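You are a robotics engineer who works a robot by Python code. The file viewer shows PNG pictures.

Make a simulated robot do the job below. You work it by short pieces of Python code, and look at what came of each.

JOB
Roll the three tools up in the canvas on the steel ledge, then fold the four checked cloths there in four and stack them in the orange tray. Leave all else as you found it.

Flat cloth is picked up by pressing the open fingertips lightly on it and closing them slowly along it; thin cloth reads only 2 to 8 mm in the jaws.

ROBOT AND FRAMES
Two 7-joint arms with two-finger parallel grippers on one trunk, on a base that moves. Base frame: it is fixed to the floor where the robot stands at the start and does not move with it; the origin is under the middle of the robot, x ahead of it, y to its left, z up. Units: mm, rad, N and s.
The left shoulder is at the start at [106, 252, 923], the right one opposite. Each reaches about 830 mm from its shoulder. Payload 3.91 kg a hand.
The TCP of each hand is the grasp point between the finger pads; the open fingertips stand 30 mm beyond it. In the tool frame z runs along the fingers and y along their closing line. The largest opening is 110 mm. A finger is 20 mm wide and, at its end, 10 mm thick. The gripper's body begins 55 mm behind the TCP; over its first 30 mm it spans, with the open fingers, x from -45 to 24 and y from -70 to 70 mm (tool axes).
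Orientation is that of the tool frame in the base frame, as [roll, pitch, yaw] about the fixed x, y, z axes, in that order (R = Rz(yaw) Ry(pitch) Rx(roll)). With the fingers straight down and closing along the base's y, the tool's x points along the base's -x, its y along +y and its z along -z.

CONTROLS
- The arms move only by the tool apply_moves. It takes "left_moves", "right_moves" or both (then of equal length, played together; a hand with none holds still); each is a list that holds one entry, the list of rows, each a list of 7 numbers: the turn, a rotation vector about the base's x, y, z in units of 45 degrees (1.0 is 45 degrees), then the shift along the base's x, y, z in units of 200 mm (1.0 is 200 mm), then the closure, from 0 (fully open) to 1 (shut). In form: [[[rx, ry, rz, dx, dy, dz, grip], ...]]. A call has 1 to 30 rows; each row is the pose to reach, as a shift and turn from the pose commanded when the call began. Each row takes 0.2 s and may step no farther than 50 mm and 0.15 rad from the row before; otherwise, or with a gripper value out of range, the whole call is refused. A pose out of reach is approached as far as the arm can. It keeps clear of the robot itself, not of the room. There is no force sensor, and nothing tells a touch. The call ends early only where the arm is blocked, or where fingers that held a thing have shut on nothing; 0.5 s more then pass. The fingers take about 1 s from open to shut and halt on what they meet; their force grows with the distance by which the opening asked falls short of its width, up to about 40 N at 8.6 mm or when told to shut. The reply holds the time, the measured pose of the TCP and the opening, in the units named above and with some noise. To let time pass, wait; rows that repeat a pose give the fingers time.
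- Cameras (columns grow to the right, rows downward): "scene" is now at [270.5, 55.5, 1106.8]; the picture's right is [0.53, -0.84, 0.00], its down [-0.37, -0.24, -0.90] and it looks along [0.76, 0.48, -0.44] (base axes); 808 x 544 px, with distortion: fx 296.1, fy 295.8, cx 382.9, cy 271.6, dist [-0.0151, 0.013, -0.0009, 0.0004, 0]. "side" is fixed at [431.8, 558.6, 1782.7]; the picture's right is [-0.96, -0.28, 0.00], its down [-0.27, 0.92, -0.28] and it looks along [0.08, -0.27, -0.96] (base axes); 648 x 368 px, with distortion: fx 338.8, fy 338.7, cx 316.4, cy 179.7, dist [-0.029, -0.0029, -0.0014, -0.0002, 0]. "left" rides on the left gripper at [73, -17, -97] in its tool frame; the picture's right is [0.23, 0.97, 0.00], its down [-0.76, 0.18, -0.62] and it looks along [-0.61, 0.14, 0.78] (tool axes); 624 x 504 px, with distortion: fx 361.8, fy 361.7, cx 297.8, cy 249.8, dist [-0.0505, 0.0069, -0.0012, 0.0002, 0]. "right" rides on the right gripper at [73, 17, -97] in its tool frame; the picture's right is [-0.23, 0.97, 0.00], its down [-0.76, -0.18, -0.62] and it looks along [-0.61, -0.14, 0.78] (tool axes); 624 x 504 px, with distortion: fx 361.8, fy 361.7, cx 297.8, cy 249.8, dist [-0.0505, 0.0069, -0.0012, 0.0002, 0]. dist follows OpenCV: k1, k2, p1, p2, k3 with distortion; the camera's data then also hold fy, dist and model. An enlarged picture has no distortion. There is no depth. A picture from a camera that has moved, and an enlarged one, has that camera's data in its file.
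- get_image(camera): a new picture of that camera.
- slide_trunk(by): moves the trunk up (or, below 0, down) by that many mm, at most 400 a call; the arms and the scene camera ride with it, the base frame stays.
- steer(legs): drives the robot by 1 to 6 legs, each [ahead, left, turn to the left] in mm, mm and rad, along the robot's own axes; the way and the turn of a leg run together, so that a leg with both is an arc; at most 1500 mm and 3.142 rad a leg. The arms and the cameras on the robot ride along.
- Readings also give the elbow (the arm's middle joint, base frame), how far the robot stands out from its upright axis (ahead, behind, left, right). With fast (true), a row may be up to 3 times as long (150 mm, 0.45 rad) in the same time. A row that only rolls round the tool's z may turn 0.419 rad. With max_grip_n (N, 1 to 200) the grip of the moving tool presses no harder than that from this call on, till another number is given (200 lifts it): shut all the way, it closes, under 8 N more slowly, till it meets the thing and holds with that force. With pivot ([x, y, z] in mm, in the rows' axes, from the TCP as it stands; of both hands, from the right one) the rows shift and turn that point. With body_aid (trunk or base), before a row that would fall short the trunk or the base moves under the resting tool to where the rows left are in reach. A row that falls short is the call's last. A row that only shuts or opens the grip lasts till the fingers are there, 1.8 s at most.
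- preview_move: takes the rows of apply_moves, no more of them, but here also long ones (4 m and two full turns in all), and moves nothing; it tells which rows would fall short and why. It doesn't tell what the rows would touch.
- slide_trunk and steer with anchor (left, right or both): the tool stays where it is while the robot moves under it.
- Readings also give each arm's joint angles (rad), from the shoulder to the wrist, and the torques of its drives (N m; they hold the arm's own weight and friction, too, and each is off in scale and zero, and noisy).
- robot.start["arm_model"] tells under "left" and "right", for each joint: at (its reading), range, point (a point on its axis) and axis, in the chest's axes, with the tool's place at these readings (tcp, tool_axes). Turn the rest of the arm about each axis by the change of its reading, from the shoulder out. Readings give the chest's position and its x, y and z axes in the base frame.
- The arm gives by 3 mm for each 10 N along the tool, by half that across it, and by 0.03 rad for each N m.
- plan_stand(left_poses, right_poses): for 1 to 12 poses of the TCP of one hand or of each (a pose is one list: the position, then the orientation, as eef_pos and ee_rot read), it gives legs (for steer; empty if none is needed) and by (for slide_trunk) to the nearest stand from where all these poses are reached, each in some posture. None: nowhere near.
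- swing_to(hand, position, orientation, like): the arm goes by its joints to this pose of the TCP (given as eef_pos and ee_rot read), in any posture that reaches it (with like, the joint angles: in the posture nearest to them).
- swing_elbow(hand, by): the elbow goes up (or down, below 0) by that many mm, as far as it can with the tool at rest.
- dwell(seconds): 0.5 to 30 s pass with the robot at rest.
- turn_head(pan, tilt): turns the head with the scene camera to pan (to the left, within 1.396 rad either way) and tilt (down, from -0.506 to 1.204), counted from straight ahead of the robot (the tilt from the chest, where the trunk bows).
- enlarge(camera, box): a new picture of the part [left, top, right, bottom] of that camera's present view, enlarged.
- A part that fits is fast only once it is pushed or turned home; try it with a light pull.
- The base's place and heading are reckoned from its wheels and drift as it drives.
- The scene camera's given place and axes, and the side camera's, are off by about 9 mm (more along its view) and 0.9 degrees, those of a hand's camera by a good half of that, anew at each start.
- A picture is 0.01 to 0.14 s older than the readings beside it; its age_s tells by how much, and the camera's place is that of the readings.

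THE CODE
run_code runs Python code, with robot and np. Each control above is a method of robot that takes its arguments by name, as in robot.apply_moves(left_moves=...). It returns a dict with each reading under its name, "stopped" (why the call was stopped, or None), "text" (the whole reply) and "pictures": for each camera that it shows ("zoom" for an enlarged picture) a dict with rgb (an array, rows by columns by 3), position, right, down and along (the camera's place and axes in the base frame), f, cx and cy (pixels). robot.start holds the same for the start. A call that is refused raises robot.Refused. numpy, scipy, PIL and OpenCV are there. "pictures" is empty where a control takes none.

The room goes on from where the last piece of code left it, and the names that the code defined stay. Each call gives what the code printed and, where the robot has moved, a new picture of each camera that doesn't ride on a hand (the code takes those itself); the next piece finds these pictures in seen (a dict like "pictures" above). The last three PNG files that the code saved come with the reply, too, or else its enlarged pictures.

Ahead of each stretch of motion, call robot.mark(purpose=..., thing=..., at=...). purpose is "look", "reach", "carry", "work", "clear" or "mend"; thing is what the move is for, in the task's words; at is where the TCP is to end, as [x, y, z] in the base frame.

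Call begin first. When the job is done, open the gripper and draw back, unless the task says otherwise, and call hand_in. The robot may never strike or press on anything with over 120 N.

Request:
begin()

```text
The code runs in /workdir/runs/start0.
t: 0.0
left_eef_pos: [454.8, 247.2, 1038.0]
left_ee_rot: [-3.133, -0.005, -3.14]
left_finger_gap: 109.9
left_joint angles: [2.951, 0.81, -1.525, 1.716, -0.974, 2.004, -2.082]
left_joint torques: [11.76, -3.57, 5.34, -4.52, 0.13, -0.06, 0.14]
left_elbow: [299.8, 471.8, 1082.9]
right_eef_pos: [456.7, -101.8, 970.2]
right_ee_rot: [-3.138, 0.0, 3.142]
right_finger_gap: 109.9
right_joint angles: [2.768, 0.499, -1.45, 1.782, -1.054, 1.813, -1.768]
right_joint torques: [16.48, -1.21, 5.89, -3.56, -0.16, -0.09, 0.15]
right_elbow: [372.9, -385.0, 1073.0]
trunk travel left (down, up): [-184.0, 331.0]
robot x, y, heading: [-2.6, -2.1, 0.0]
stands out: [510.0, 320.0, 540.0, 450.0]
chest position: [90.6, -0.0, 936.0]
chest axes: [[0.7668, 0.0, -0.6419], [0.0, 1.0, 0.0], [0.6419, 0.0, 0.7668]]
head pan, tilt: [0.564, 0.459]
at 0 s; pictures: scene, side
```

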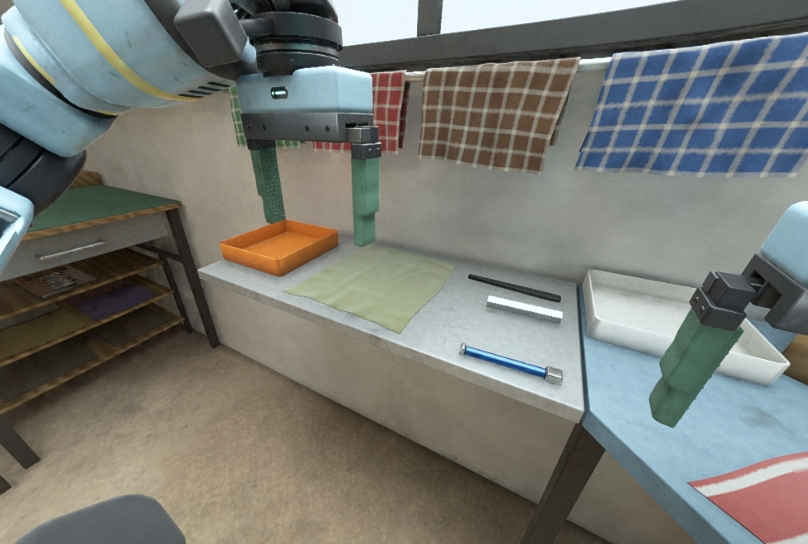

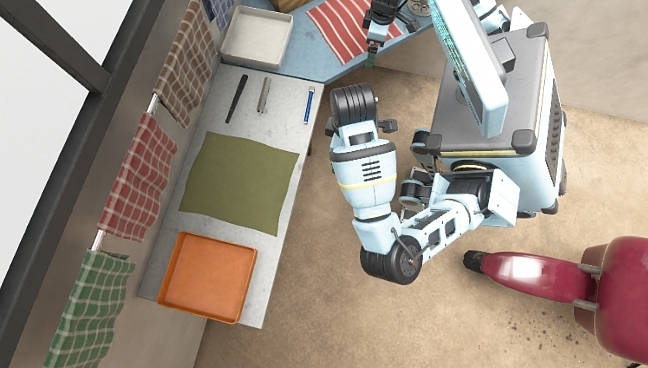

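```python
import json
print(robot.start.keys())
for k,v in robot.start.items():
    if k not in ('pictures','text'):
        print(k, v)
for k,v in robot.start['pictures'].items():
    print(k, {a:(b if a!='rgb' else b.shape) for a,b in v.items()})
print([m for m in dir(robot) if not m.startswith('_')])
```

```text
dict_keys(['stopped', 'text', 't', 'left_eef_pos', 'left_ee_rot', 'left_finger_gap', 'left_joint angles', 'left_joint torques', 'left_elbow', 'right_eef_pos', 'right_ee_rot', 'right_finger_gap', 'right_joint angles', 'right_joint torques', 'right_elbow', 'trunk travel left (down, up)', 'robot x, y, heading', 'stands out', 'chest position', 'chest axes', 'head pan, tilt', 'pictures', 'arm_model'])
stopped None
t 0.0
left_eef_pos [454.8, 247.2, 1038.0]
left_ee_rot [-3.133, -0.005, -3.14]
left_finger_gap 109.9
left_joint angles [2.951, 0.81, -1.525, 1.716, -0.974, 2.004, -2.082]
left_joint torques [11.76, -3.57, 5.34, -4.52, 0.13, -0.06, 0.14]
left_elbow [299.8, 471.8, 1082.9]
right_eef_pos [456.7, -101.8, 970.2]
right_ee_rot [-3.138, 0.0, 3.142]
right_finger_gap 109.9
right_joint angles [2.768, 0.499, -1.45, 1.782, -1.054, 1.813, -1.768]
right_joint torques [16.48, -1.21, 5.89, -3.56, -0.16, -0.09, 0.15]
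right_elbow [372.9, -385.0, 1073.0]
trunk travel left (down, up) [-184.0, 331.0]
robot x, y, heading [-2.6, -2.1, 0.0]
stands out [510.0, 320.0, 540.0, 450.0]
chest position [90.6, -0.0, 936.0]
chest axes [[0.7668, 0.0, -0.6419], [0.0, 1.0, 0.0], [0.6419, 0.0, 0.7668]]
head pan, tilt [0.564, 0.459]
arm_model {'left': {'at': [2.951, 0.80931, -1.52472, 1.71636, -0.97337, 2.00311, -2.08288], 'range': [[-1.15192, 2.96706], [-0.40143, 2.56563], [-2.56563, 2.56563], [0.03491, 2.51327], [-2.86234, 2.86234], [-2.00713, 2.00713], [-3.00197, 3.00197]], 'point': [[20.0, 182.0, 0.0], [20.0, 252.0, 0.0], [33.1, 324.3, 67.6], [66.3, 472.2, 247.0], [77.6, 413.3, 330.5], [92.6, 248.9, 458.5], [127.7, 248.5, 416.2]], 'axis': [[0.0, -1.0, 0.0], [-0.9819, 0.0, 0.1895], [-0.1307, -0.7238, -0.6775], [0.9872, -0.0317, -0.1566], [-0.0719, 0.7869, -0.6128], [0.6733, 0.4916, 0.5523], [-0.6381, 0.0089, 0.7699]], 'slides': [False, False, False, False, False, False, False], 'tcp': [213.9, 247.3, 312.2], 'tool_axes': [[-0.77, -0.0019, -0.6381], [0.0042, 1.0, -0.008], [0.6381, -0.0089, -0.7699]]}, 'right': {'at': [2.76757, 0.49934, -1.45107, 1.78163, -1.05418, 1.81305, -1.76819], 'range': [[-1.15192, 2.96706], [-0.40143, 2.56563], [-2.56563, 2.56563], [0.03491, 2.51327], [-2.86234, 2.86234], [-2.00713, 2.00713], [-3.00197, 3.00197]], 'point': [[20.0, -182.0, 0.0], [20.0, -252.0, 0.0], [52.0, -299.8, 81.6], [128.6, -385.2, 286.6], [137.8, -300.1, 343.5], [136.6, -101.2, 407.1], [171.9, -101.3, 365.0]], 'axis': [[0.0, -1.0, 0.0], [0.9309, 0.0, -0.3654], [0.3208, -0.4788, 0.8172], [-0.9451, -0.1048, 0.3095], [-0.0059, 0.9525, 0.3044], [-0.7509, 0.1968, -0.6304], [0.6425, -0.003, -0.7662]], 'slides': [False, False, False, False, False, False, False], 'tcp': [258.7, -101.7, 261.5], 'tool_axes': [[-0.7662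, 0.0006, -0.6426], [0.0024, 1.0, -0.0019], [0.6425, -0.003, -0.7662]]}}
scene {'position': array([ 270.5,   55.5, 1106.8]), 'right': array([ 0.5347, -0.845 ,  0.    ]), 'down': array([-0.3745, -0.237 , -0.8964]), 'along': array([ 0.7575,  0.4793, -0.4432]), 'f': 296.1, 'cx': 382.9, 'cy': 271.6, 'fy': 295.8, 'dist': array([-0.0151,  0.013 , -0.0009,  0.0004,  0.    ]), 'model': 'radial', 'age_s': 0.034, 'rgb': (544, 808, 3)}
right {'position': array([ 384.4,  -85.2, 1068. ]), 'right': array([ 0.2277,  0.9737, -0.0029]), 'down': array([ 0.7613, -0.1761,  0.6241]), 'along': array([ 0.6071, -0.1443, -0.7814]), 'f': 361.8, 'cx': 297.8, 'cy': 249.8, 'fy': 361.7, 'dist': array([-0.0505,  0.0069, -0.0012,  0.0002,  0.    ]), 'model': 'radial', 'age_s': 0.045, 'rgb': (504, 624, 3)}
left {'position': array([ 382.6,  231.1, 1134.9]), 'right': array([-0.229 ,  0.9734, -0.0079]), 'down': array([0.7647, 0.1848, 0.6174]), 'along': array([ 0.6023,  0.1353, -0.7866]), 'f': 361.8, 'cx': 297.8, 'cy': 249.8, 'fy': 361.7, 'dist': array([-0.0505,  0.0069, -0.0012,  0.0002,  0.    ]), 'model': 'radial', 'age_s': 0.028, 'rgb': (504, 624, 3)}
side {'position': array([ 431.8,  558.6, 1782.7]), 'right': array([-0.9589, -0.2839,  0.    ]), 'down': array([-0.2723,  0.9195, -0.2834]), 'along': array([ 0.0805, -0.2718, -0.959 ]), 'f': 338.8, 'cx': 316.4, 'cy': 179.7, 'fy': 338.7, 'dist': array([-0.029 , -0.0029, -0.0014, -0.0002,  0.    ]), 'model': 'radial', 'age_s': 0.078, 'rgb': (368, 648, 3)}
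['Refused', 'start']
at 0 s; pictures: none, as the robot has not moved
```

```python
import cv2, os
from PIL import Image
from scipy.spatial.transform import Rotation as Rot
def save(img,name,scale=1):
    a=np.asarray(img)
    if scale!=1: a=cv2.resize(a,None,fx=scale,fy=scale,interpolation=cv2.INTER_CUBIC)
    Image.fromarray(a).save(name)
def pic(cam):
    r=robot.get_image(camera=cam)
    return r['pictures'][cam]
def zoom(cam,box):
    r=robot.enlarge(camera=cam,box=list(box))
    return r['pictures']['zoom']
def camR(p):
    return np.array([p['right'],p['down'],p['along']]).T
def ray(p,uv):
    uv=np.array(uv,float).reshape(-1,2)
    K=np.array([[p['f'],0,p['cx']],[0,p.get('fy',p['f']),p['cy']],[0,0,1]],float)
    d=p.get('dist',None)
    if d is None: d=np.zeros(5)
    n=cv2.undistortPointsIter(uv.reshape(-1,1,2),K,np.array(d,float),None,None,(cv2.TERM_CRITERIA_COUNT|cv2.TERM_CRITERIA_EPS,50,1e-9)).reshape(-1,2)
    v=np.c_[n,np.ones(len(n))]@camR(p).T
    return v/np.linalg.norm(v,axis=1,keepdims=True)
def onz(p,uv,z):
    v=ray(p,uv); o=np.array(p['position'],float)
    t=(z-o[2])/v[:,2]
    return o+v*t[:,None]
def proj(p,P):
    P=np.array(P,float).reshape(-1,3)
    c=(P-np.array(p['position']))@camR(p)
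    K=np.array([[p['f'],0,p['cx']],[0,p.get('fy',p['f']),p['cy']],[0,0,1]],float)
    d=p.get('dist',None)
    if d is None: d=np.zeros(5)
    uv,_=cv2.projectPoints(c,np.zeros(3),np.zeros(3),K,np.array(d,float))
    return uv.reshape(-1,2)
def tri(obs):
    A=np.zeros((3,3));b=np.zeros(3);L=[]
    for p,uv in obs:
        v=ray(p,uv)[0];o=np.array(p['position'],float)
        M=np.eye(3)-np.outer(v,v);A+=M;b+=M@o;L.append((M,o))
    x=np.linalg.solve(A,b)
    return x,[float(np.linalg.norm(M@(x-o))) for M,o in L]
np.set_printoptions(precision=1,suppress=True)
S0=robot.start['pictures']
z1=zoom('side',[120,40,360,340]); z2=zoom('scene',[180,190,620,440]); z3=zoom('scene',[200,20,808,220])
for z in (z1,z2,z3): print({a:(b if a!='rgb' else b.shape) for a,b in z.items()})
save(z1['rgb'],'a.png');save(z2['rgb'],'b.png');save(z3['rgb'],'c.png')
```

```text
{'position': array([ 431.8,  558.6, 1782.7]), 'right': array([-1. , -0.3,  0. ]), 'down': array([-0.3,  0.9, -0.3]), 'along': array([ 0.1, -0.3, -1. ]), 'f': 413.1, 'cx': 419.1, 'cy': 172.4, 'age_s': 0.078, 'rgb': (372, 648, 3)}
{'position': array([ 270.5,   55.5, 1106.8]), 'right': array([ 0.5, -0.8,  0. ]), 'down': array([-0.4, -0.2, -0.9]), 'along': array([ 0.8,  0.5, -0.4]), 'f': 541.3, 'cx': 372.9, 'cy': 192.1, 'age_s': 0.034, 'rgb': (545, 808, 3)}
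{'position': array([ 270.5,   55.5, 1106.8]), 'right': array([ 0.5, -0.8,  0. ]), 'down': array([-0.4, -0.2, -0.9]), 'along': array([ 0.8,  0.5, -0.4]), 'f': 399.4, 'cx': 247.7, 'cy': 379.2, 'age_s': 0.034, 'rgb': (545, 808, 3)}
at 0 s; pictures: a.png, b.png, c.png
```

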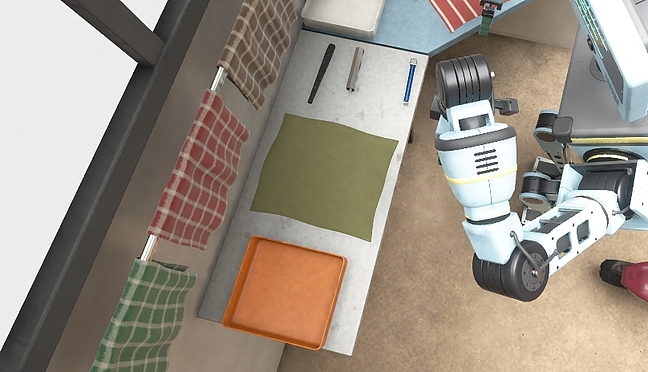

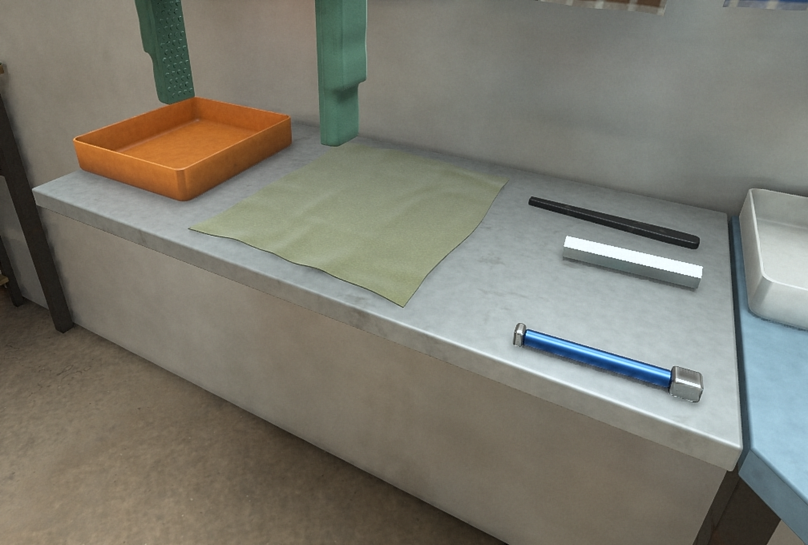

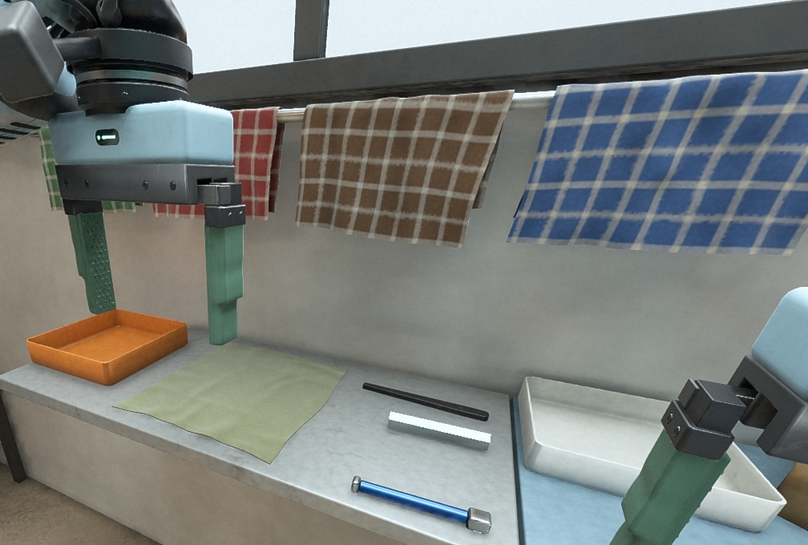

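```python
np.set_printoptions(precision=3,suppress=True)
pts={'canvas near-right':((404,306),(398,141)),'canvas near-left':((189,228),(370,241)),'canvas far-right':((506,180),(285,113)),
'ledge near-left':((33,190),(352,355)),'ledge near right':((742,450),(428,55)),'black left':((531,202),(309,102)),'black right':((697,241),(332,45)),'blue left':((518,335),(406,103)),'blue right':((687,383),(413,62)),
'tray near right top':((183,172),(346,259)),'tray near left top':((75,140),(322,349)),'tray far left top':((194,98),(223,324)),'tray far right top':((291,116),(252,236))}
for k,(a,b) in pts.items():
    x,e=tri([(z2,a),(z1,b)]);print(k,x.round(0),np.round(e,1))
pts={'brown front-left low':((297,222),(261,110)),'brown top left':((302,105),(220,62)),'red top right':((277,108),(207,90)),'red low right':((268,220),(250,133))}
for k,(a,b) in pts.items():
    x,e=tri([(z3,a),(z1,b)]);print(k,x.round(0),np.round(e,1))
save(pic('left')['rgb'],'a.png');save(pic('right')['rgb'],'b.png')
z4=zoom('side',[170,0,430,140]);save(z4['rgb'],'c.png')
```

```text
canvas near-right [585. 225. 826.] [0.2 0.2]
canvas near-left [576. 476. 826.] [2.6 2.6]
canvas far-right [878. 238. 824.] [5.5 5.5]
ledge near-left [541. 717. 820.] [6.3 6.3]
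ledge near right [578. -18. 830.] [7.5 7.5]
black left [831. 192. 826.] [4.6 4.6]
black right [829.  25. 831.] [6.5 6.5]
blue left [592. 129. 837.] [3.5 3.5]
blue right [608.  17. 838.] [6.4 6.4]
tray near right top [613. 528. 860.] [7.6 7.6]
tray near left top [601. 715. 864.] [8.8 8.8]
tray far left top [811. 730. 864.] [3.3 3.3]
tray far right top [823. 543. 865.] [1.7 1.7]
brown front-left low [ 819.  320. 1056.] [0.5 0.5]
brown top left [ 831.  318. 1200.] [10. 10.]
red top right [ 835.  362. 1198.] [4.3 4.3]
red low right [ 821.  369. 1056.] [0.3 0.3]
at 0 s; pictures: a.png, b.png, c.png
```

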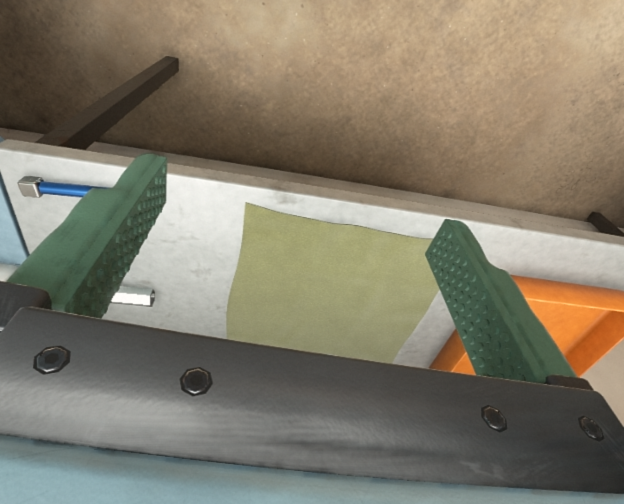

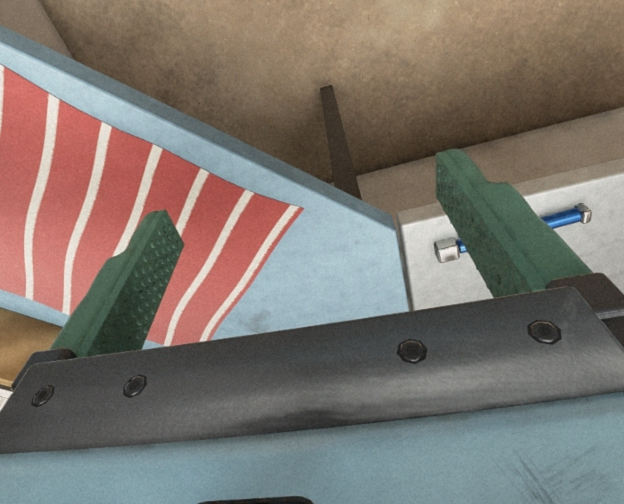

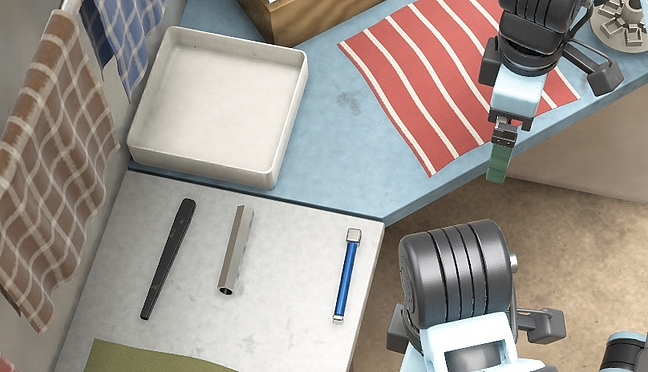

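```python
za=zoom('scene',[400,30,808,200]); zb=zoom('side',[30,0,270,368]); zc=zoom('scene',[440,255,590,400])
save(za['rgb'],'a.png');save(zb['rgb'],'b.png',2);save(zc['rgb'],'c.png')
for uv,z in [((465,260),150),((465,260),300),((500,250),400),((500,280),400),((580,300),700),((600,240),700),((640,360),700)]:
    print(uv,z,onz(S0['side'],uv,z).round(0))
print(onz(S0['scene'],[(130,497),(30,535),(185,540)],250).round(0))
```

```text
(465, 260) 150 [[-218.  277.  150.]]
(465, 260) 300 [[-159.  303.  300.]]
(500, 250) 400 [[-250.  241.  400.]]
(500, 280) 400 [[-267.  358.  400.]]
(580, 300) 700 [[-368.  393.  700.]]
(600, 240) 700 [[-417.  187.  700.]]
(640, 360) 700 [[-567.  518.  700.]]
[[282. 831. 250.]
 [136. 935. 250.]
 [311. 620. 250.]]
at 0 s; pictures: a.png, b.png, c.png
```

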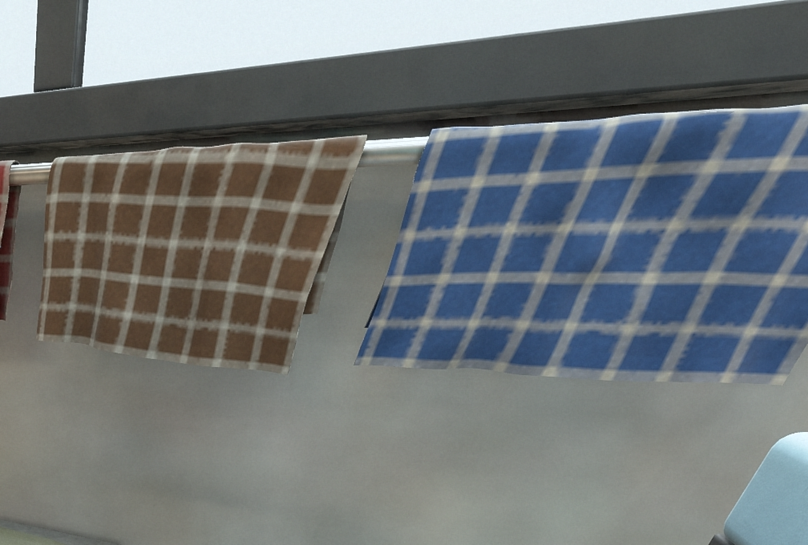

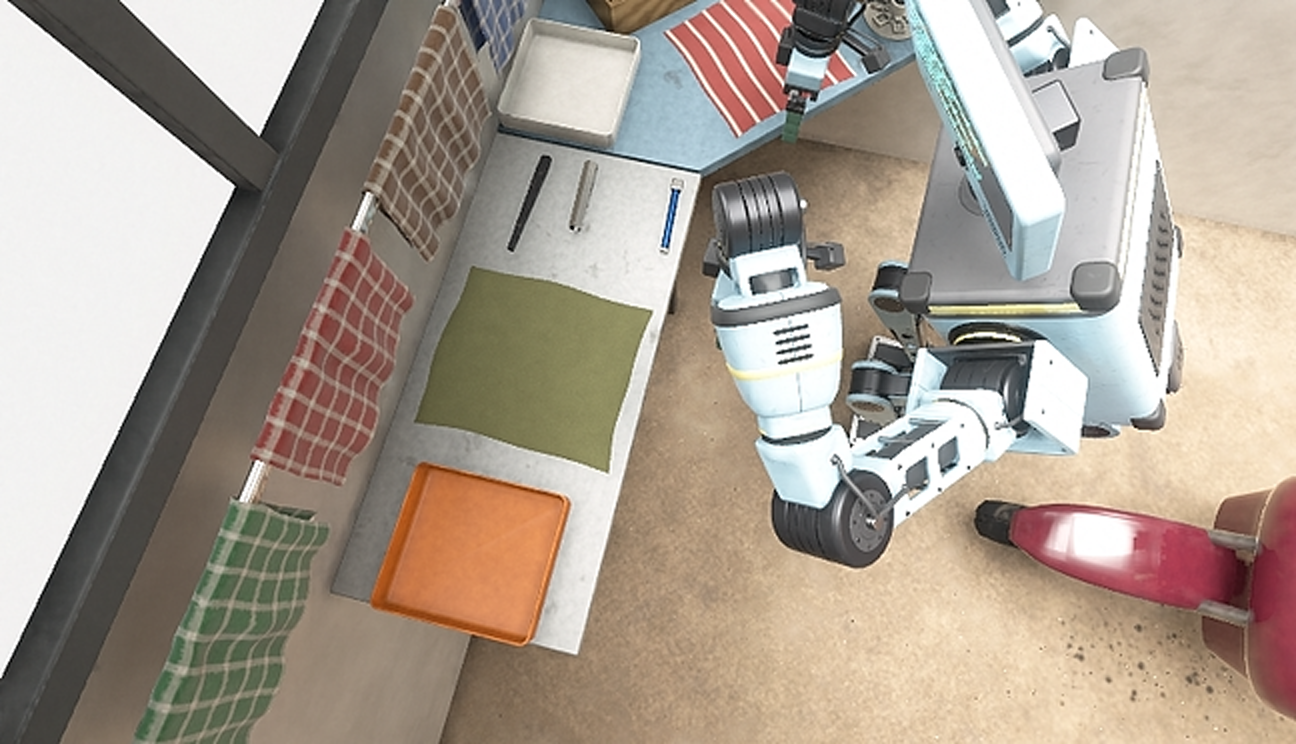

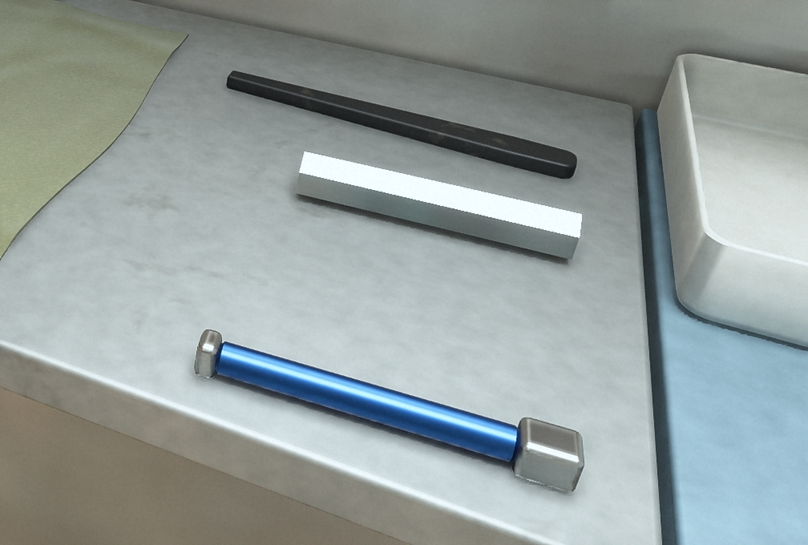

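```python
np.set_printoptions(precision=1,suppress=True)
print('side ledge',onz(zb,np.array([(697,173),(578,654),(333,592),(497,133)])/2,825))
print('side canvas',onz(zb,np.array([(652,311),(609,471),(416,421),(472,267)])/2,826))
print('scene ledge',onz(z2,[(742,450),(33,190),(730,213)],825))
print('scene canvas',onz(z2,[(404,306),(189,228),(506,180)],826))
print('left canvas',onz(S0['left'],[(247,203),(3,142)],826))
print('right ledge',onz(S0['right'],[(398,222),(447,250),(586,213)],828))
print('tire',[onz(zb,np.array([(976,520)])/2,z) for z in (150,250,330)])
# rail
def onplane(p,uv,P0,n):
    v=ray(p,uv); o=np.array(p['position'],float); n=np.array(n,float)
    t=((np.array(P0)-o)@n)/(v@n)
    return o+v*t[:,None]
for nm,a,b in [('brown low left',(38,338),(432,260)),('brown top left',(53,158),(366,192)),('brown top right',(366,136),(447,8)),('brown low right',(288,372),(497,118))]:
    print(nm,tri([(za,a),(zb,np.array(b)/2)]))
print('rail side',onz(zb,np.array([(450,3),(366,200),(353,230),(258,458),(245,500),(145,738)])/2,1195))
n=[1,0.04,0]
print('scene on plane',onplane(za,[(38,338),(53,158),(366,136),(288,372),(431,130),(354,364),(785,384)],(826,200,0),n))
print('back flaps',onplane(za,[(318,313),(365,328),(5,318)],(860,200,0),n))
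pi=np.pi
print(robot.plan_stand(left_poses=[[620,430,860,pi,0,pi],[840,430,1230,pi,-0.8,pi],[720,630,870,pi,0,pi]],right_poses=[[620,270,860,pi,0,pi],[830,110,860,pi,0.5,pi]]))
```

```text
side ledge [[586.  -28.4 825. ]
 [534.2 718.8 825. ]
 [881.4 740.  825. ]
 [929.9  -6.4 825. ]]
side canvas [[584.8 224.7 826. ]
 [571.  476.6 826. ]
 [865.9 487.7 826. ]
 [878.5 234.6 826. ]]
scene ledge [[576.1 -12.4 825. ]
 [541.7 703.3 825. ]
 [916.8   4.  825. ]]
scene canvas [[585.8 224.8 826. ]
 [578.3 474.8 826. ]
 [866.  239.2 826. ]]
left canvas [[573.7 222.  826. ]
 [561.   -6.  826. ]]
right ledge [[561.2 -44.7 828. ]
 [599.9  -5.3 828. ]
 [586.6 105.4 828. ]]
tire [array([[-213.5,  279.3,  150. ]]), array([[-173.9,  296.4,  250. ]]), array([[-142.3,  310.1,  330. ]])]
brown low left (array([ 820. ,  319.3, 1053.7]), [2.663269341115504, 2.6632693411154897])
brown top left (array([ 833.8,  318.9, 1197.8]), [4.305756125310893, 4.305756125310739])
brown top right (array([ 844.8,   86.9, 1195.8]), [6.338440515341693, 6.338440515341667])
brown low right (array([ 825.3,  102.3, 1039.2]), [3.3049651726376577, 3.304965172637497])
rail side [[ 847.3   70.8 1195. ]
 [ 834.8  321.7 1195. ]
 [ 833.3  355.9 1195. ]
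 [ 819.8  585.8 1195. ]
 [ 813.9  622.2 1195. ]
 [ 803.8  812.5 1195. ]]
scene on plane [[ 821.1  322.5 1052.2]
 [ 821.3  317.  1193.7]
 [ 830.4   91.  1189.8]
 [ 829.8  105.4 1036.6]
 [ 831.8   55.  1189.9]
 [ 831.5   62.2 1045.5]
 [ 840.3 -157.4 1048.3]]
back flaps [[ 864.1   96.7 1078.5]
 [ 865.5   61.8 1068.7]
 [ 853.   376.2 1066.3]]
{'stopped': None, 'text': 'legs: [[450.0, 300.0, 0.0]]\nby: 300.0', 'legs': [[450.0, 300.0, 0.0]], 'by': 300.0, 'pictures': {}}
at 0 s; pictures: scene, side
```

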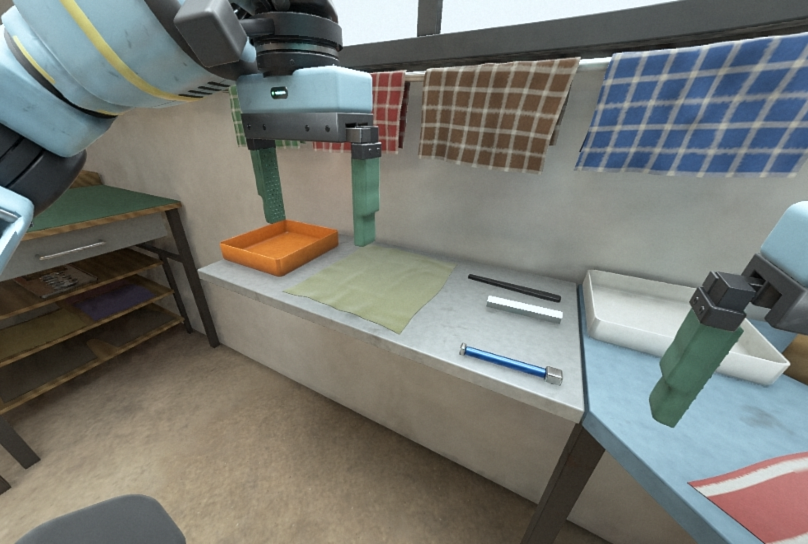

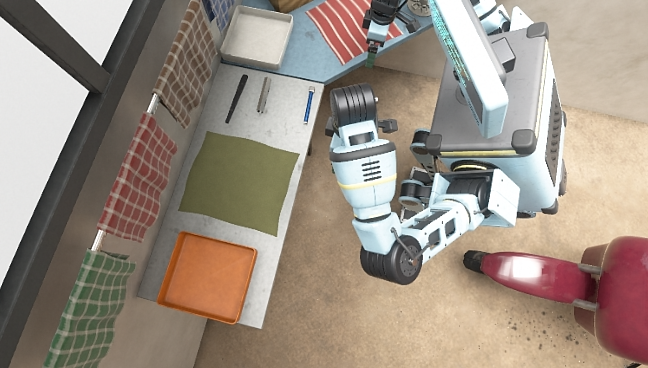

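```python
zd=zoom('side',[330,80,620,300]); 
im=zd['rgb'].copy()
for x in range(-400,401,100):
    for y in range(-300,401,100):
        u,v=proj(zd,[x,y,0])[0]
        cv2.circle(im,(int(u),int(v)),2,(255,0,0) if (x,y)!=(0,0) else (0,255,0),-1)
save(im,'a.png',2)
```

```text
at 0 s; pictures: a.png
```

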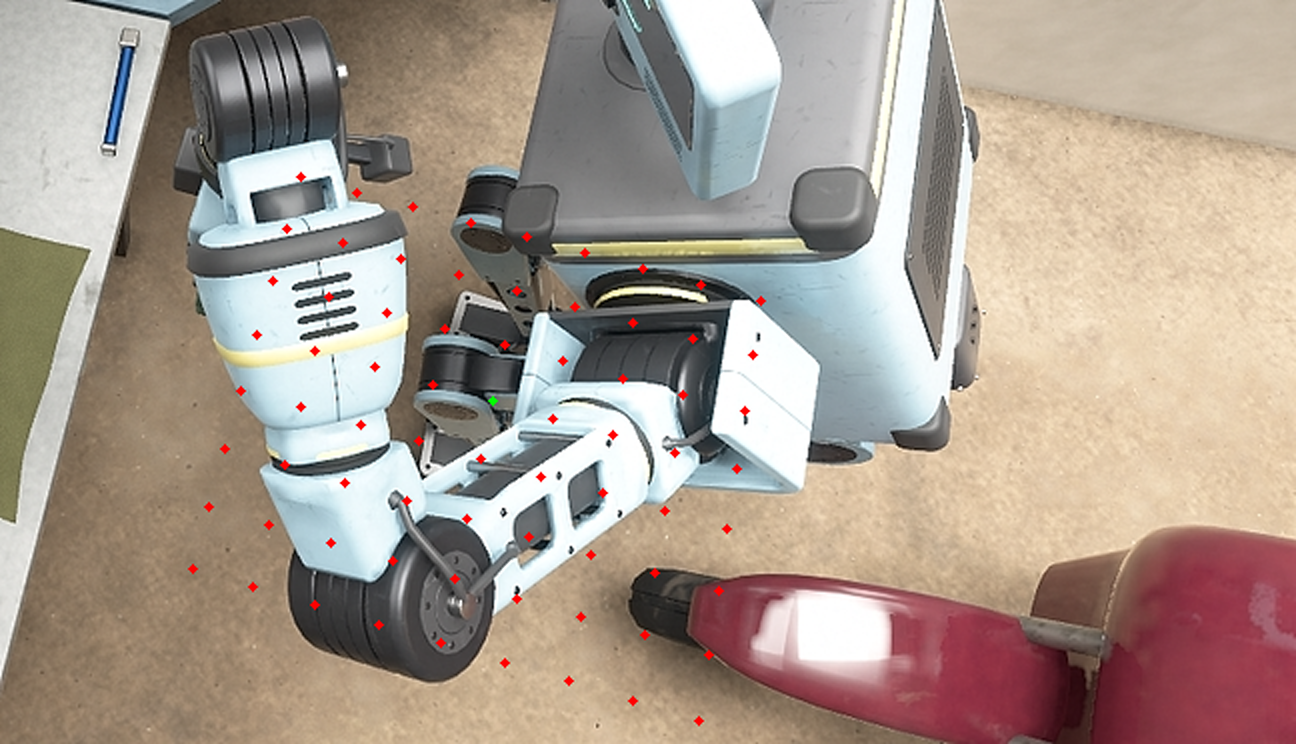

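```python
AM=robot.start['arm_model']
def fk_chest(h,q,full=False):
    m=AM[h]; R=np.eye(3); t=np.zeros(3); pts=[];axs=[]
    for i in range(7):
        a=np.array(m['axis'][i],float);a/=np.linalg.norm(a);p=np.array(m['point'][i],float)
        pts.append(R@p+t);axs.append(R@a)
        Ri=Rot.from_rotvec(a*(q[i]-m['at'][i])).as_matrix()
        t=t+R@(p-Ri@p);R=R@Ri
    P=R@np.array(m['tcp'])+t; T=R@np.array(m['tool_axes']).T
    return (P,T,np.array(pts),np.array(axs)) if full else (P,T)
np.set_printoptions(precision=2,suppress=True)
for h in ('left','right'):
    P,T,pts,axs=fk_chest(h,np.zeros(7),True);print(h,P,'\n',T,'\n',pts,'\n',axs)
    P,T,pts,axs=fk_chest(h,[0,0,0,1.57,0,0,0],True);print(h,P,'\n',T)
C=np.array(robot.start['chest axes']).T
P,T=fk_chest('left',robot.start['left_joint angles']);print(C@P+robot.start['chest position'],C@T)
```

```text
left [  20.01  252.07 -830.06] 
 [[-1. -0. -0.]
 [-0.  1.  0.]
 [ 0.  0. -1.]] 
 [[  20.    182.      0.  ]
 [  20.    252.      0.  ]
 [  19.94  252.05  -99.84]
 [  49.97  252.05 -332.78]
 [  19.98  252.1  -431.11]
 [  19.96  252.14 -640.  ]
 [  20.02  252.06 -694.97]] 
 [[ 0. -1.  0.]
 [ 1.  0. -0.]
 [ 0.  0.  1.]
 [-0. -1.  0.]
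 [ 0. -0.  1.]
 [-0. -1. -0.]
 [ 0. -0.  1.]]
left [ 547.23  252.03 -363.14] 
 [[-0.  0.  1.]
 [-0.  1. -0.]
 [-1. -0. -0.]]
right [  19.97 -251.97 -830.  ] 
 [[-1. -0. -0.]
 [-0.  1.  0.]
 [ 0.  0. -1.]] 
 [[  20.   -182.      0.  ]
 [  20.   -252.      0.  ]
 [  20.03 -251.99  -99.84]
 [  50.03 -252.   -332.83]
 [  20.08 -252.01 -431.15]
 [  20.05 -251.96 -639.98]
 [  19.98 -251.97 -694.92]] 
 [[ 0. -1.  0.]
 [-1.  0.  0.]
 [-0.  0. -1.]
 [ 0. -1.  0.]
 [-0. -0. -1.]
 [ 0. -1.  0.]
 [-0.  0. -1.]]
right [ 547.17 -251.93 -363.28] 
 [[-0. -0.  1.]
 [-0.  1.  0.]
 [-1. -0. -0.]]
[ 455.12  247.79 1038.07] [[-1.   -0.   -0.01]
 [-0.    1.   -0.01]
 [ 0.01 -0.01 -1.  ]]
at 0 s; pictures: none, as the robot has not moved
```

```python
def show(r,keys=('t','left_eef_pos','left_ee_rot','left_finger_gap','right_eef_pos','right_ee_rot','right_finger_gap','stopped')):
    for k in keys: print(k,r.get(k))
robot.mark(purpose='reach',thing='the three tools on the steel ledge',at=[456,-102,970])
r=robot.slide_trunk(by=260,anchor='both')
print(r['text'])
ST=r
```

```text
t: 4.5
left_eef_pos: [454.9, 246.9, 1037.0]
left_ee_rot: [-3.133, -0.005, -3.135]
left_finger_gap: 109.9
left_joint angles: [2.299, 0.892, -1.881, 1.955, -1.372, 1.456, -2.119]
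left_joint torques: [13.27, -1.27, 7.39, -2.33, 0.09, -0.1, 0.15]
left_elbow: [270.0, 493.0, 1256.0]
right_eef_pos: [456.7, -101.1, 969.7]
right_ee_rot: [-3.138, 0.0, -3.14]
right_finger_gap: 109.9
right_joint angles: [2.105, 0.494, -1.838, 1.845, -1.489, 1.353, -1.819]
right_joint torques: [19.27, -0.21, 7.37, -1.18, -0.1, -0.04, 0.14]
right_elbow: [354.1, -384.0, 1225.1]
trunk travel left (down, up): [-444.0, 71.0]
robot x, y, heading: [-2.6, -2.1, 0.0]
stands out: [510.0, 280.0, 570.0, 450.0]
chest position: [31.6, 0.0, 1192.1]
chest axes: [[0.9298, 0.0, -0.3681], [0.0, 1.0, 0.0], [0.3681, 0.0, 0.9298]]
head pan, tilt: [0.564, 0.459]
at 5 s; pictures: scene, side
```

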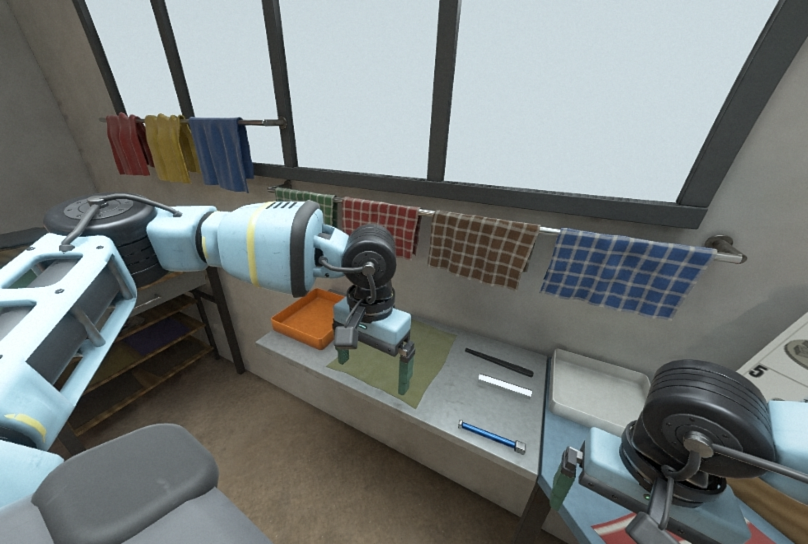

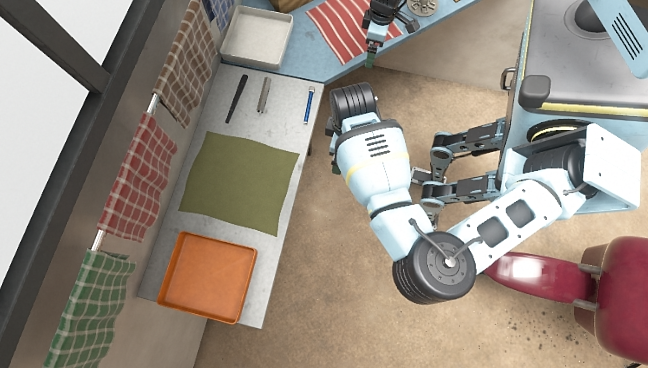

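```python
S1=dict(seen)
print({a:b for a,b in S1['scene'].items() if a!='rgb'})
for uv in [(160,425),(215,460),(222,490),(270,540)]:
    v=ray(S1['scene'],uv)[0];print(uv,v,np.degrees(np.arctan2(-v[2],v[0])))
from scipy.optimize import least_squares
def Rz(a): return Rot.from_euler('z',a).as_matrix()
def Ry(a): return Rot.from_euler('y',a).as_matrix()
def Rx(a): return Rot.from_euler('x',a).as_matrix()
RD=np.diag([-1.,1,-1])
def ik(h,P,T,Cp,C,q0,w=0.02):
    lo,hi=np.array(AM[h]['range']).T
    Pc=C.T@(np.array(P,float)-Cp);Tc=C.T@T
    def f(q):
        p,t=fk_chest(h,q)
        return np.r_[(p-Pc)/100,Rot.from_matrix(t@Tc.T).as_rotvec()*2,w*(q-q0)]
    s=least_squares(f,np.clip(q0,lo+.03,hi-.03),bounds=(lo+.02,hi-.02))
    e=f(s.x);p,t,pts,_=fk_chest(h,s.x,True)
    return s.x,np.linalg.norm(e[:3])*100,np.linalg.norm(e[3:6])/2,(C@pts.T).T+Cp
C0=np.array(ST['chest axes']).T;Cp0=np.array(ST['chest position'])
d=np.radians
for bx,by in [(180,330),(230,330),(230,250)]:
  print('base',bx,by)
  Cp=Rz(.055)@Cp0+[bx,by,0];C=Rz(.055)@C0
  for h,yaw in (('right',pi/2),('right',-pi/2),('left',-pi/2),('left',pi/2)):
    q=np.array(ST[h+'_joint angles'])
    for tilt in (0,40,0,-30,-50):
        T=Rz(.055)@Ry(-d(tilt))@Rz(yaw)@RD
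        q,e1,e2,pts=ik(h,[640,350,860],T,Cp,C,q)
        if tilt in(40,-50): print(h,round(yaw,1),tilt,q,round(e1,1),round(e2,2),'elbow',pts[3].round(0),'wrist',pts[5].round(0))
```

```text
{'position': array([ 177. ,   55.5, 1387.3]), 'right': array([ 0.53, -0.84,  0.  ]), 'down': array([-0.37, -0.24, -0.9 ]), 'along': array([ 0.76,  0.48, -0.44]), 'f': 296.1, 'cx': 382.9, 'cy': 271.6, 'fy': 295.8, 'dist': array([-0.02,  0.01, -0.  ,  0.  ,  0.  ]), 'model': 'radial', 'age_s': 0.026}
(160, 425) [ 0.12  0.73 -0.67] 80.2049220618591
(215, 460) [ 0.16  0.61 -0.77] 78.22116522162422
(222, 490) [ 0.14  0.56 -0.82] 80.43070232363984
(270, 540) [ 0.15  0.42 -0.9 ] 80.50238707611474
base 180 330
right 1.6 40 [ 2.13 -0.03 -2.33  1.91 -2.37  1.17 -2.39] 0.0 0.0 elbow [ 572.  131. 1223.] wrist [ 518.  343. 1006.]
right 1.6 -50 [ 1.34  0.12 -1.07  1.31 -1.53  1.99 -2.98] 75.4 0.51 elbow [ 526.   84. 1006.] wrist [ 704.  334. 1040.]
right -1.6 40 [ 1.81  0.19 -2.    1.91 -2.55  1.43  0.42] 0.0 0.0 elbow [ 573.   64. 1126.] wrist [ 518.  343. 1006.]
right -1.6 -50 [ 1.61 -0.22 -1.65  0.36 -1.19  1.99 -0.93] 0.2 0.0 elbow [ 537.  201. 1078.] wrist [785. 358. 982.]
left -1.6 40 [ 2.12 -0.05 -2.32  1.88 -2.36  1.17 -2.4 ] 0.0 0.0 elbow [ 548.  562. 1221.] wrist [ 518.  343. 1006.]
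left -1.6 -50 [ 1.34  0.09 -1.07  1.29 -1.54  1.99 -2.98] 75.7 0.51 elbow [ 498.  604. 1005.] wrist [ 702.  375. 1040.]
left 1.6 40 [ 1.84  0.14 -2.03  1.88 -2.52  1.41  0.46] 0.0 0.0 elbow [ 545.  622. 1136.] wrist [ 518.  343. 1006.]
left 1.6 -50 [ 1.62 -0.3  -1.78  0.23 -1.08  1.99 -0.99] 1.4 0.01 elbow [ 514.  474. 1080.] wrist [783. 359. 983.]
base 230 330
right 1.6 40 [ 2.08 -0.04 -2.29  2.03 -2.41  1.33 -2.31] 0.0 0.0 elbow [ 623.  136. 1209.] wrist [ 518.  343. 1006.]
right 1.6 -50 [ 1.29  0.13 -1.1   1.41 -1.51  1.99 -2.98] 59.8 0.42 elbow [567.  79. 992.] wrist [ 724.  342. 1030.]
right -1.6 40 [ 1.78  0.15 -2.02  2.03 -2.58  1.56  0.52] 0.0 0.0 elbow [ 621.   75. 1117.] wrist [ 518.  343. 1006.]
right -1.6 -50 [ 1.52  0.01 -1.47  0.93 -1.26  1.91 -0.58] 0.0 0.0 elbow [ 597.  123. 1049.] wrist [785. 358. 982.]
left -1.6 40 [ 2.08 -0.05 -2.28  2.02 -2.4   1.33 -2.32] 0.0 0.0 elbow [ 599.  562. 1207.] wrist [ 518.  343. 1006.]
left -1.6 -50 [ 1.29  0.12 -1.1   1.4  -1.51  1.99 -2.98] 59.8 0.42 elbow [538. 612. 992.] wrist [ 722.  368. 1031.]
left 1.6 40 [ 1.8   0.13 -2.03  2.02 -2.56  1.55  0.55] 0.0 0.0 elbow [ 593.  618. 1123.] wrist [ 518.  343. 1006.]
left 1.6 -50 [ 1.53 -0.   -1.49  0.91 -1.25  1.9  -0.58] 0.0 0.0 elbow [ 572.  570. 1051.] wrist [785. 358. 982.]
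base 230 250
right 1.6 40 [ 2.05 -0.23 -2.22  1.79 -2.27  1.31 -2.39] 0.0 0.0 elbow [ 606.  119. 1198.] wrist [ 518.  343. 1006.]
right 1.6 -50 [ 1.32 -0.05 -1.12  1.25 -1.57  1.93 -2.98] 62.9 0.43 elbow [ 567.   58. 1001.] wrist [ 717.  326. 1034.]
right -1.6 40 [ 1.85 -0.11 -2.05  1.79 -2.42  1.48  0.58] 0.0 0.0 elbow [ 615.   83. 1140.] wrist [ 518.  343. 1006.]
right -1.6 -50 [ 1.55 -0.36 -1.47  0.38 -1.33  1.95 -0.76] 0.1 0.0 elbow [ 564.  162. 1071.] wrist [785. 358. 982.]
left -1.6 40 [ 2.15  0.11 -2.42  2.19 -2.54  1.27 -2.25] 0.0 0.0 elbow [ 595.  541. 1230.] wrist [ 518.  343. 1006.]
left -1.6 -50 [ 1.3   0.31 -1.12  1.54 -1.44  1.99 -2.98] 63.5 0.45 elbow [529. 594. 999.] wrist [ 720.  354. 1032.]
left 1.6 40 [ 1.73  0.42 -2.    2.19 -2.7   1.54  0.42] 0.0 0.0 elbow [ 565.  631. 1106.] wrist [ 518.  343. 1006.]
left 1.6 -50 [ 1.54  0.22 -1.51  1.11 -1.22  1.91 -0.61] 0.0 0.0 elbow [ 568.  565. 1054.] wrist [785. 358. 982.]
at 5 s; pictures: none, as the robot has not moved
```

```python
robot.mark(purpose='reach',thing='the three tools on the steel ledge',at=[692,254,970])
r=robot.steer(legs=[[130,70,0],[108,258,0.055]])
print(r['text'])
r=robot.turn_head(pan=0.0,tilt=0.92)
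ST=r
p=pic('scene');print({a:b for a,b in p.items() if a!='rgb'})
```

```text
t: 8.7
left_eef_pos: [665.6, 596.2, 1037.9]
left_ee_rot: [-3.133, -0.005, -3.08]
left_finger_gap: 109.9
left_joint angles: [2.3, 0.895, -1.881, 1.955, -1.37, 1.457, -2.121]
left_joint torques: [13.34, -1.85, 7.16, -2.61, 0.12, -0.09, 0.09]
left_elbow: [467.0, 830.9, 1256.2]
right_eef_pos: [686.7, 247.2, 970.0]
right_ee_rot: [-3.138, 0.002, -3.086]
right_finger_gap: 109.9
right_joint angles: [2.105, 0.496, -1.838, 1.847, -1.491, 1.353, -1.82]
right_joint torques: [19.32, -1.37, 7.1, -1.64, -0.14, -0.01, 0.12]
right_elbow: [599.0, -40.7, 1225.0]
trunk travel left (down, up): [-443.0, 71.0]
robot x, y, heading: [228.7, 322.1, 0.051]
stands out: [510.0, 280.0, 570.0, 450.0]
chest position: [256.5, 325.7, 1192.2]
chest axes: [[0.9283, 0.0508, -0.3683], [-0.0548, 0.9985, -0.0004], [0.3677, 0.0205, 0.9297]]
head pan, tilt: [0.564, 0.459]
{'position': array([ 396.6,  333.4, 1343.7]), 'right': array([ 0.06, -1.  ,  0.  ]), 'down': array([-0.79, -0.04, -0.61]), 'along': array([ 0.61,  0.03, -0.79]), 'f': 296.1, 'cx': 382.9, 'cy': 271.6, 'fy': 295.8, 'dist': array([-0.02,  0.01, -0.  ,  0.  ,  0.  ]), 'model': 'radial', 'age_s': 0.035}
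at 10 s; pictures: scene, side
```

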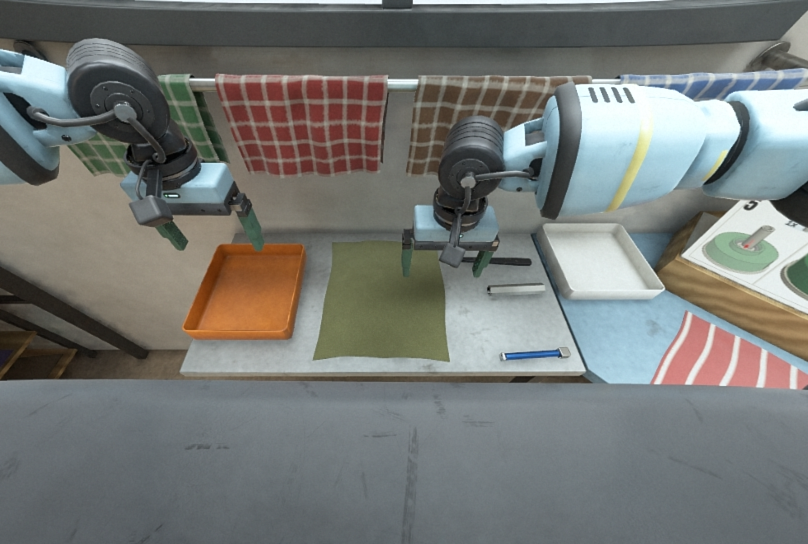

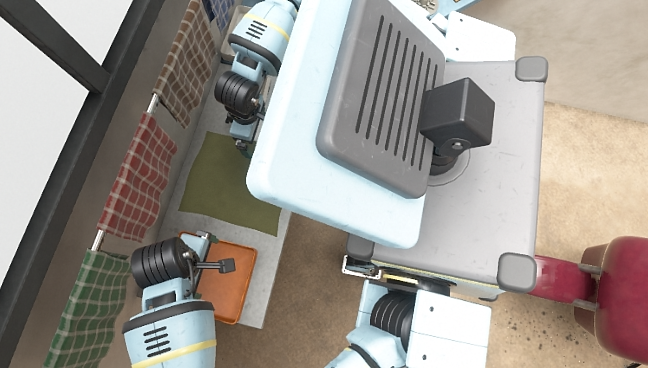

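```python
S2={'scene':p,'left':pic('left'),'right':pic('right')}
zt=zoom('scene',[420,225,620,385]);save(zt['rgb'],'a.png')
zcv=zoom('scene',[170,215,480,390]);save(zcv['rgb'],'b.png')
save(np.hstack([S2['left']['rgb'],S2['right']['rgb']]),'c.png')
```

```text
at 10 s; pictures: a.png, b.png, c.png
```

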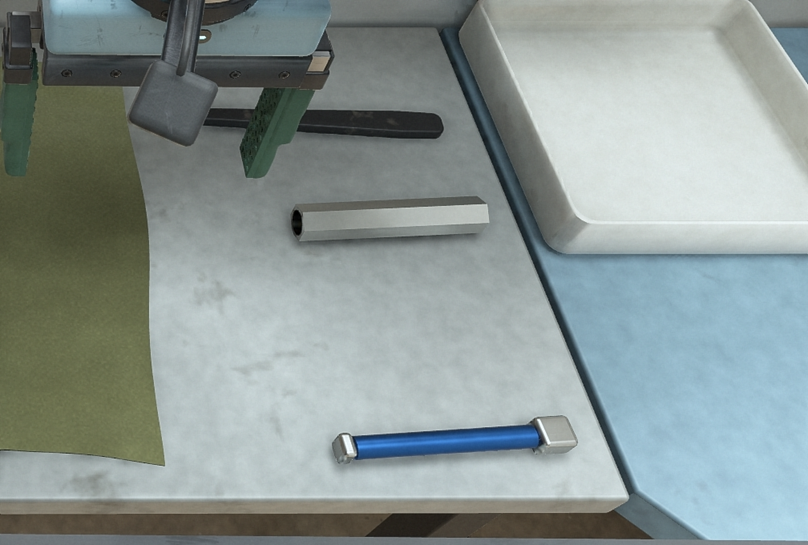

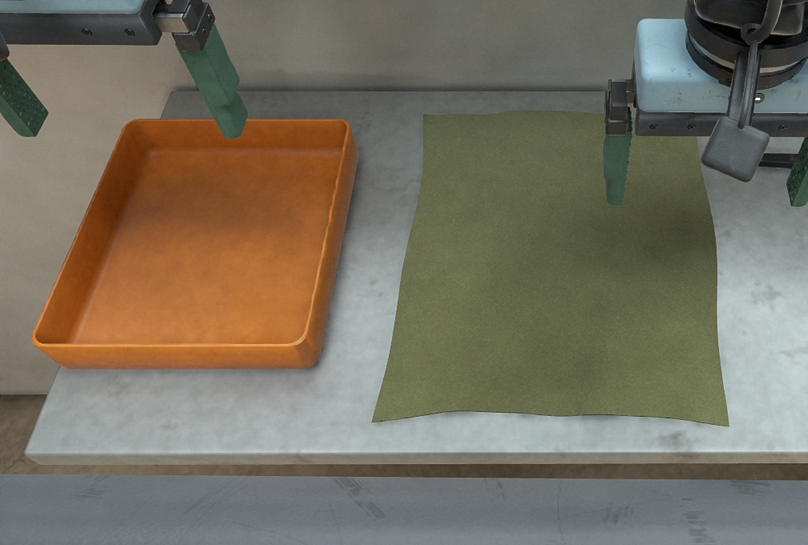

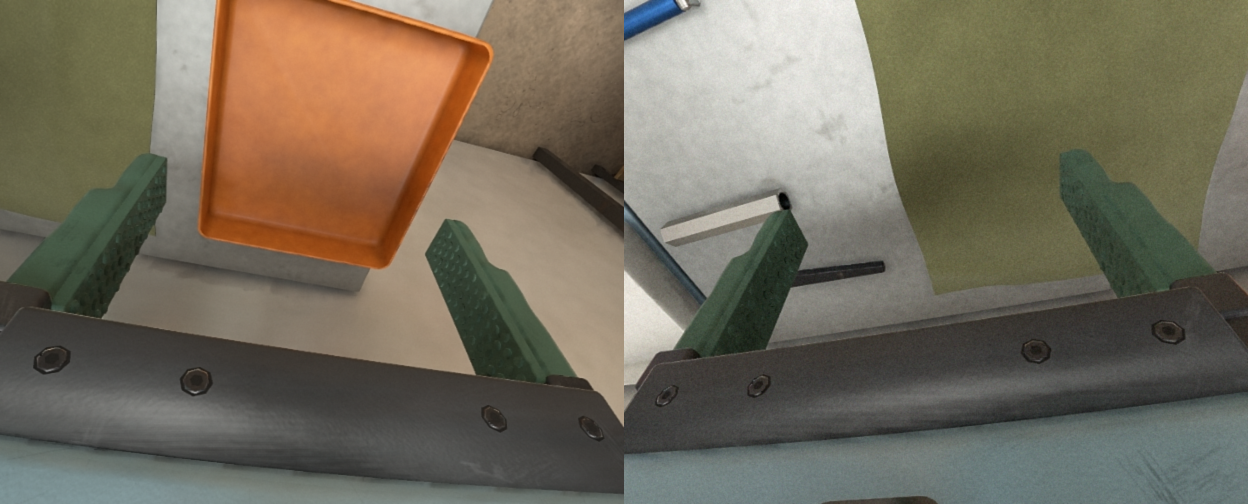

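```python
def TR(r,h):
    return np.array(r[h+'_eef_pos'],float),Rot.from_euler('xyz',r[h+'_ee_rot']).as_matrix()
def tipcorners(r,h):
    P,T=TR(r,h);g=r[h+'_finger_gap']/2
    return np.array([P+T@np.array([x,s*y,30]) for s in(-1,1) for x,y in((10,g),(10,g+10),(-10,g+10),(-10,g))])
def mark(im,p,P,col=(255,0,0),rad=2):
    for u,v in proj(p,P):
        if abs(u)<5000 and abs(v)<5000: cv2.circle(im,(int(round(u)),int(round(v))),rad,col,-1)
    return im
zf1=zoom('scene',[385,215,515,300]);zf2=zoom('scene',[140,190,275,275])
a=mark(zf1['rgb'].copy(),zf1,tipcorners(ST,'right'));b=mark(zf2['rgb'].copy(),zf2,tipcorners(ST,'left'))
save(np.vstack([a,b]),'a.png')
zl=zoom('left',[110,100,490,300]);zr=zoom('right',[120,100,500,300])
a=mark(zl['rgb'].copy(),zl,tipcorners(ST,'left'));b=mark(zr['rgb'].copy(),zr,tipcorners(ST,'right'))
save(np.hstack([a,b]),'b.png',1.5)
```

```text
at 10 s; pictures: a.png, b.png
```

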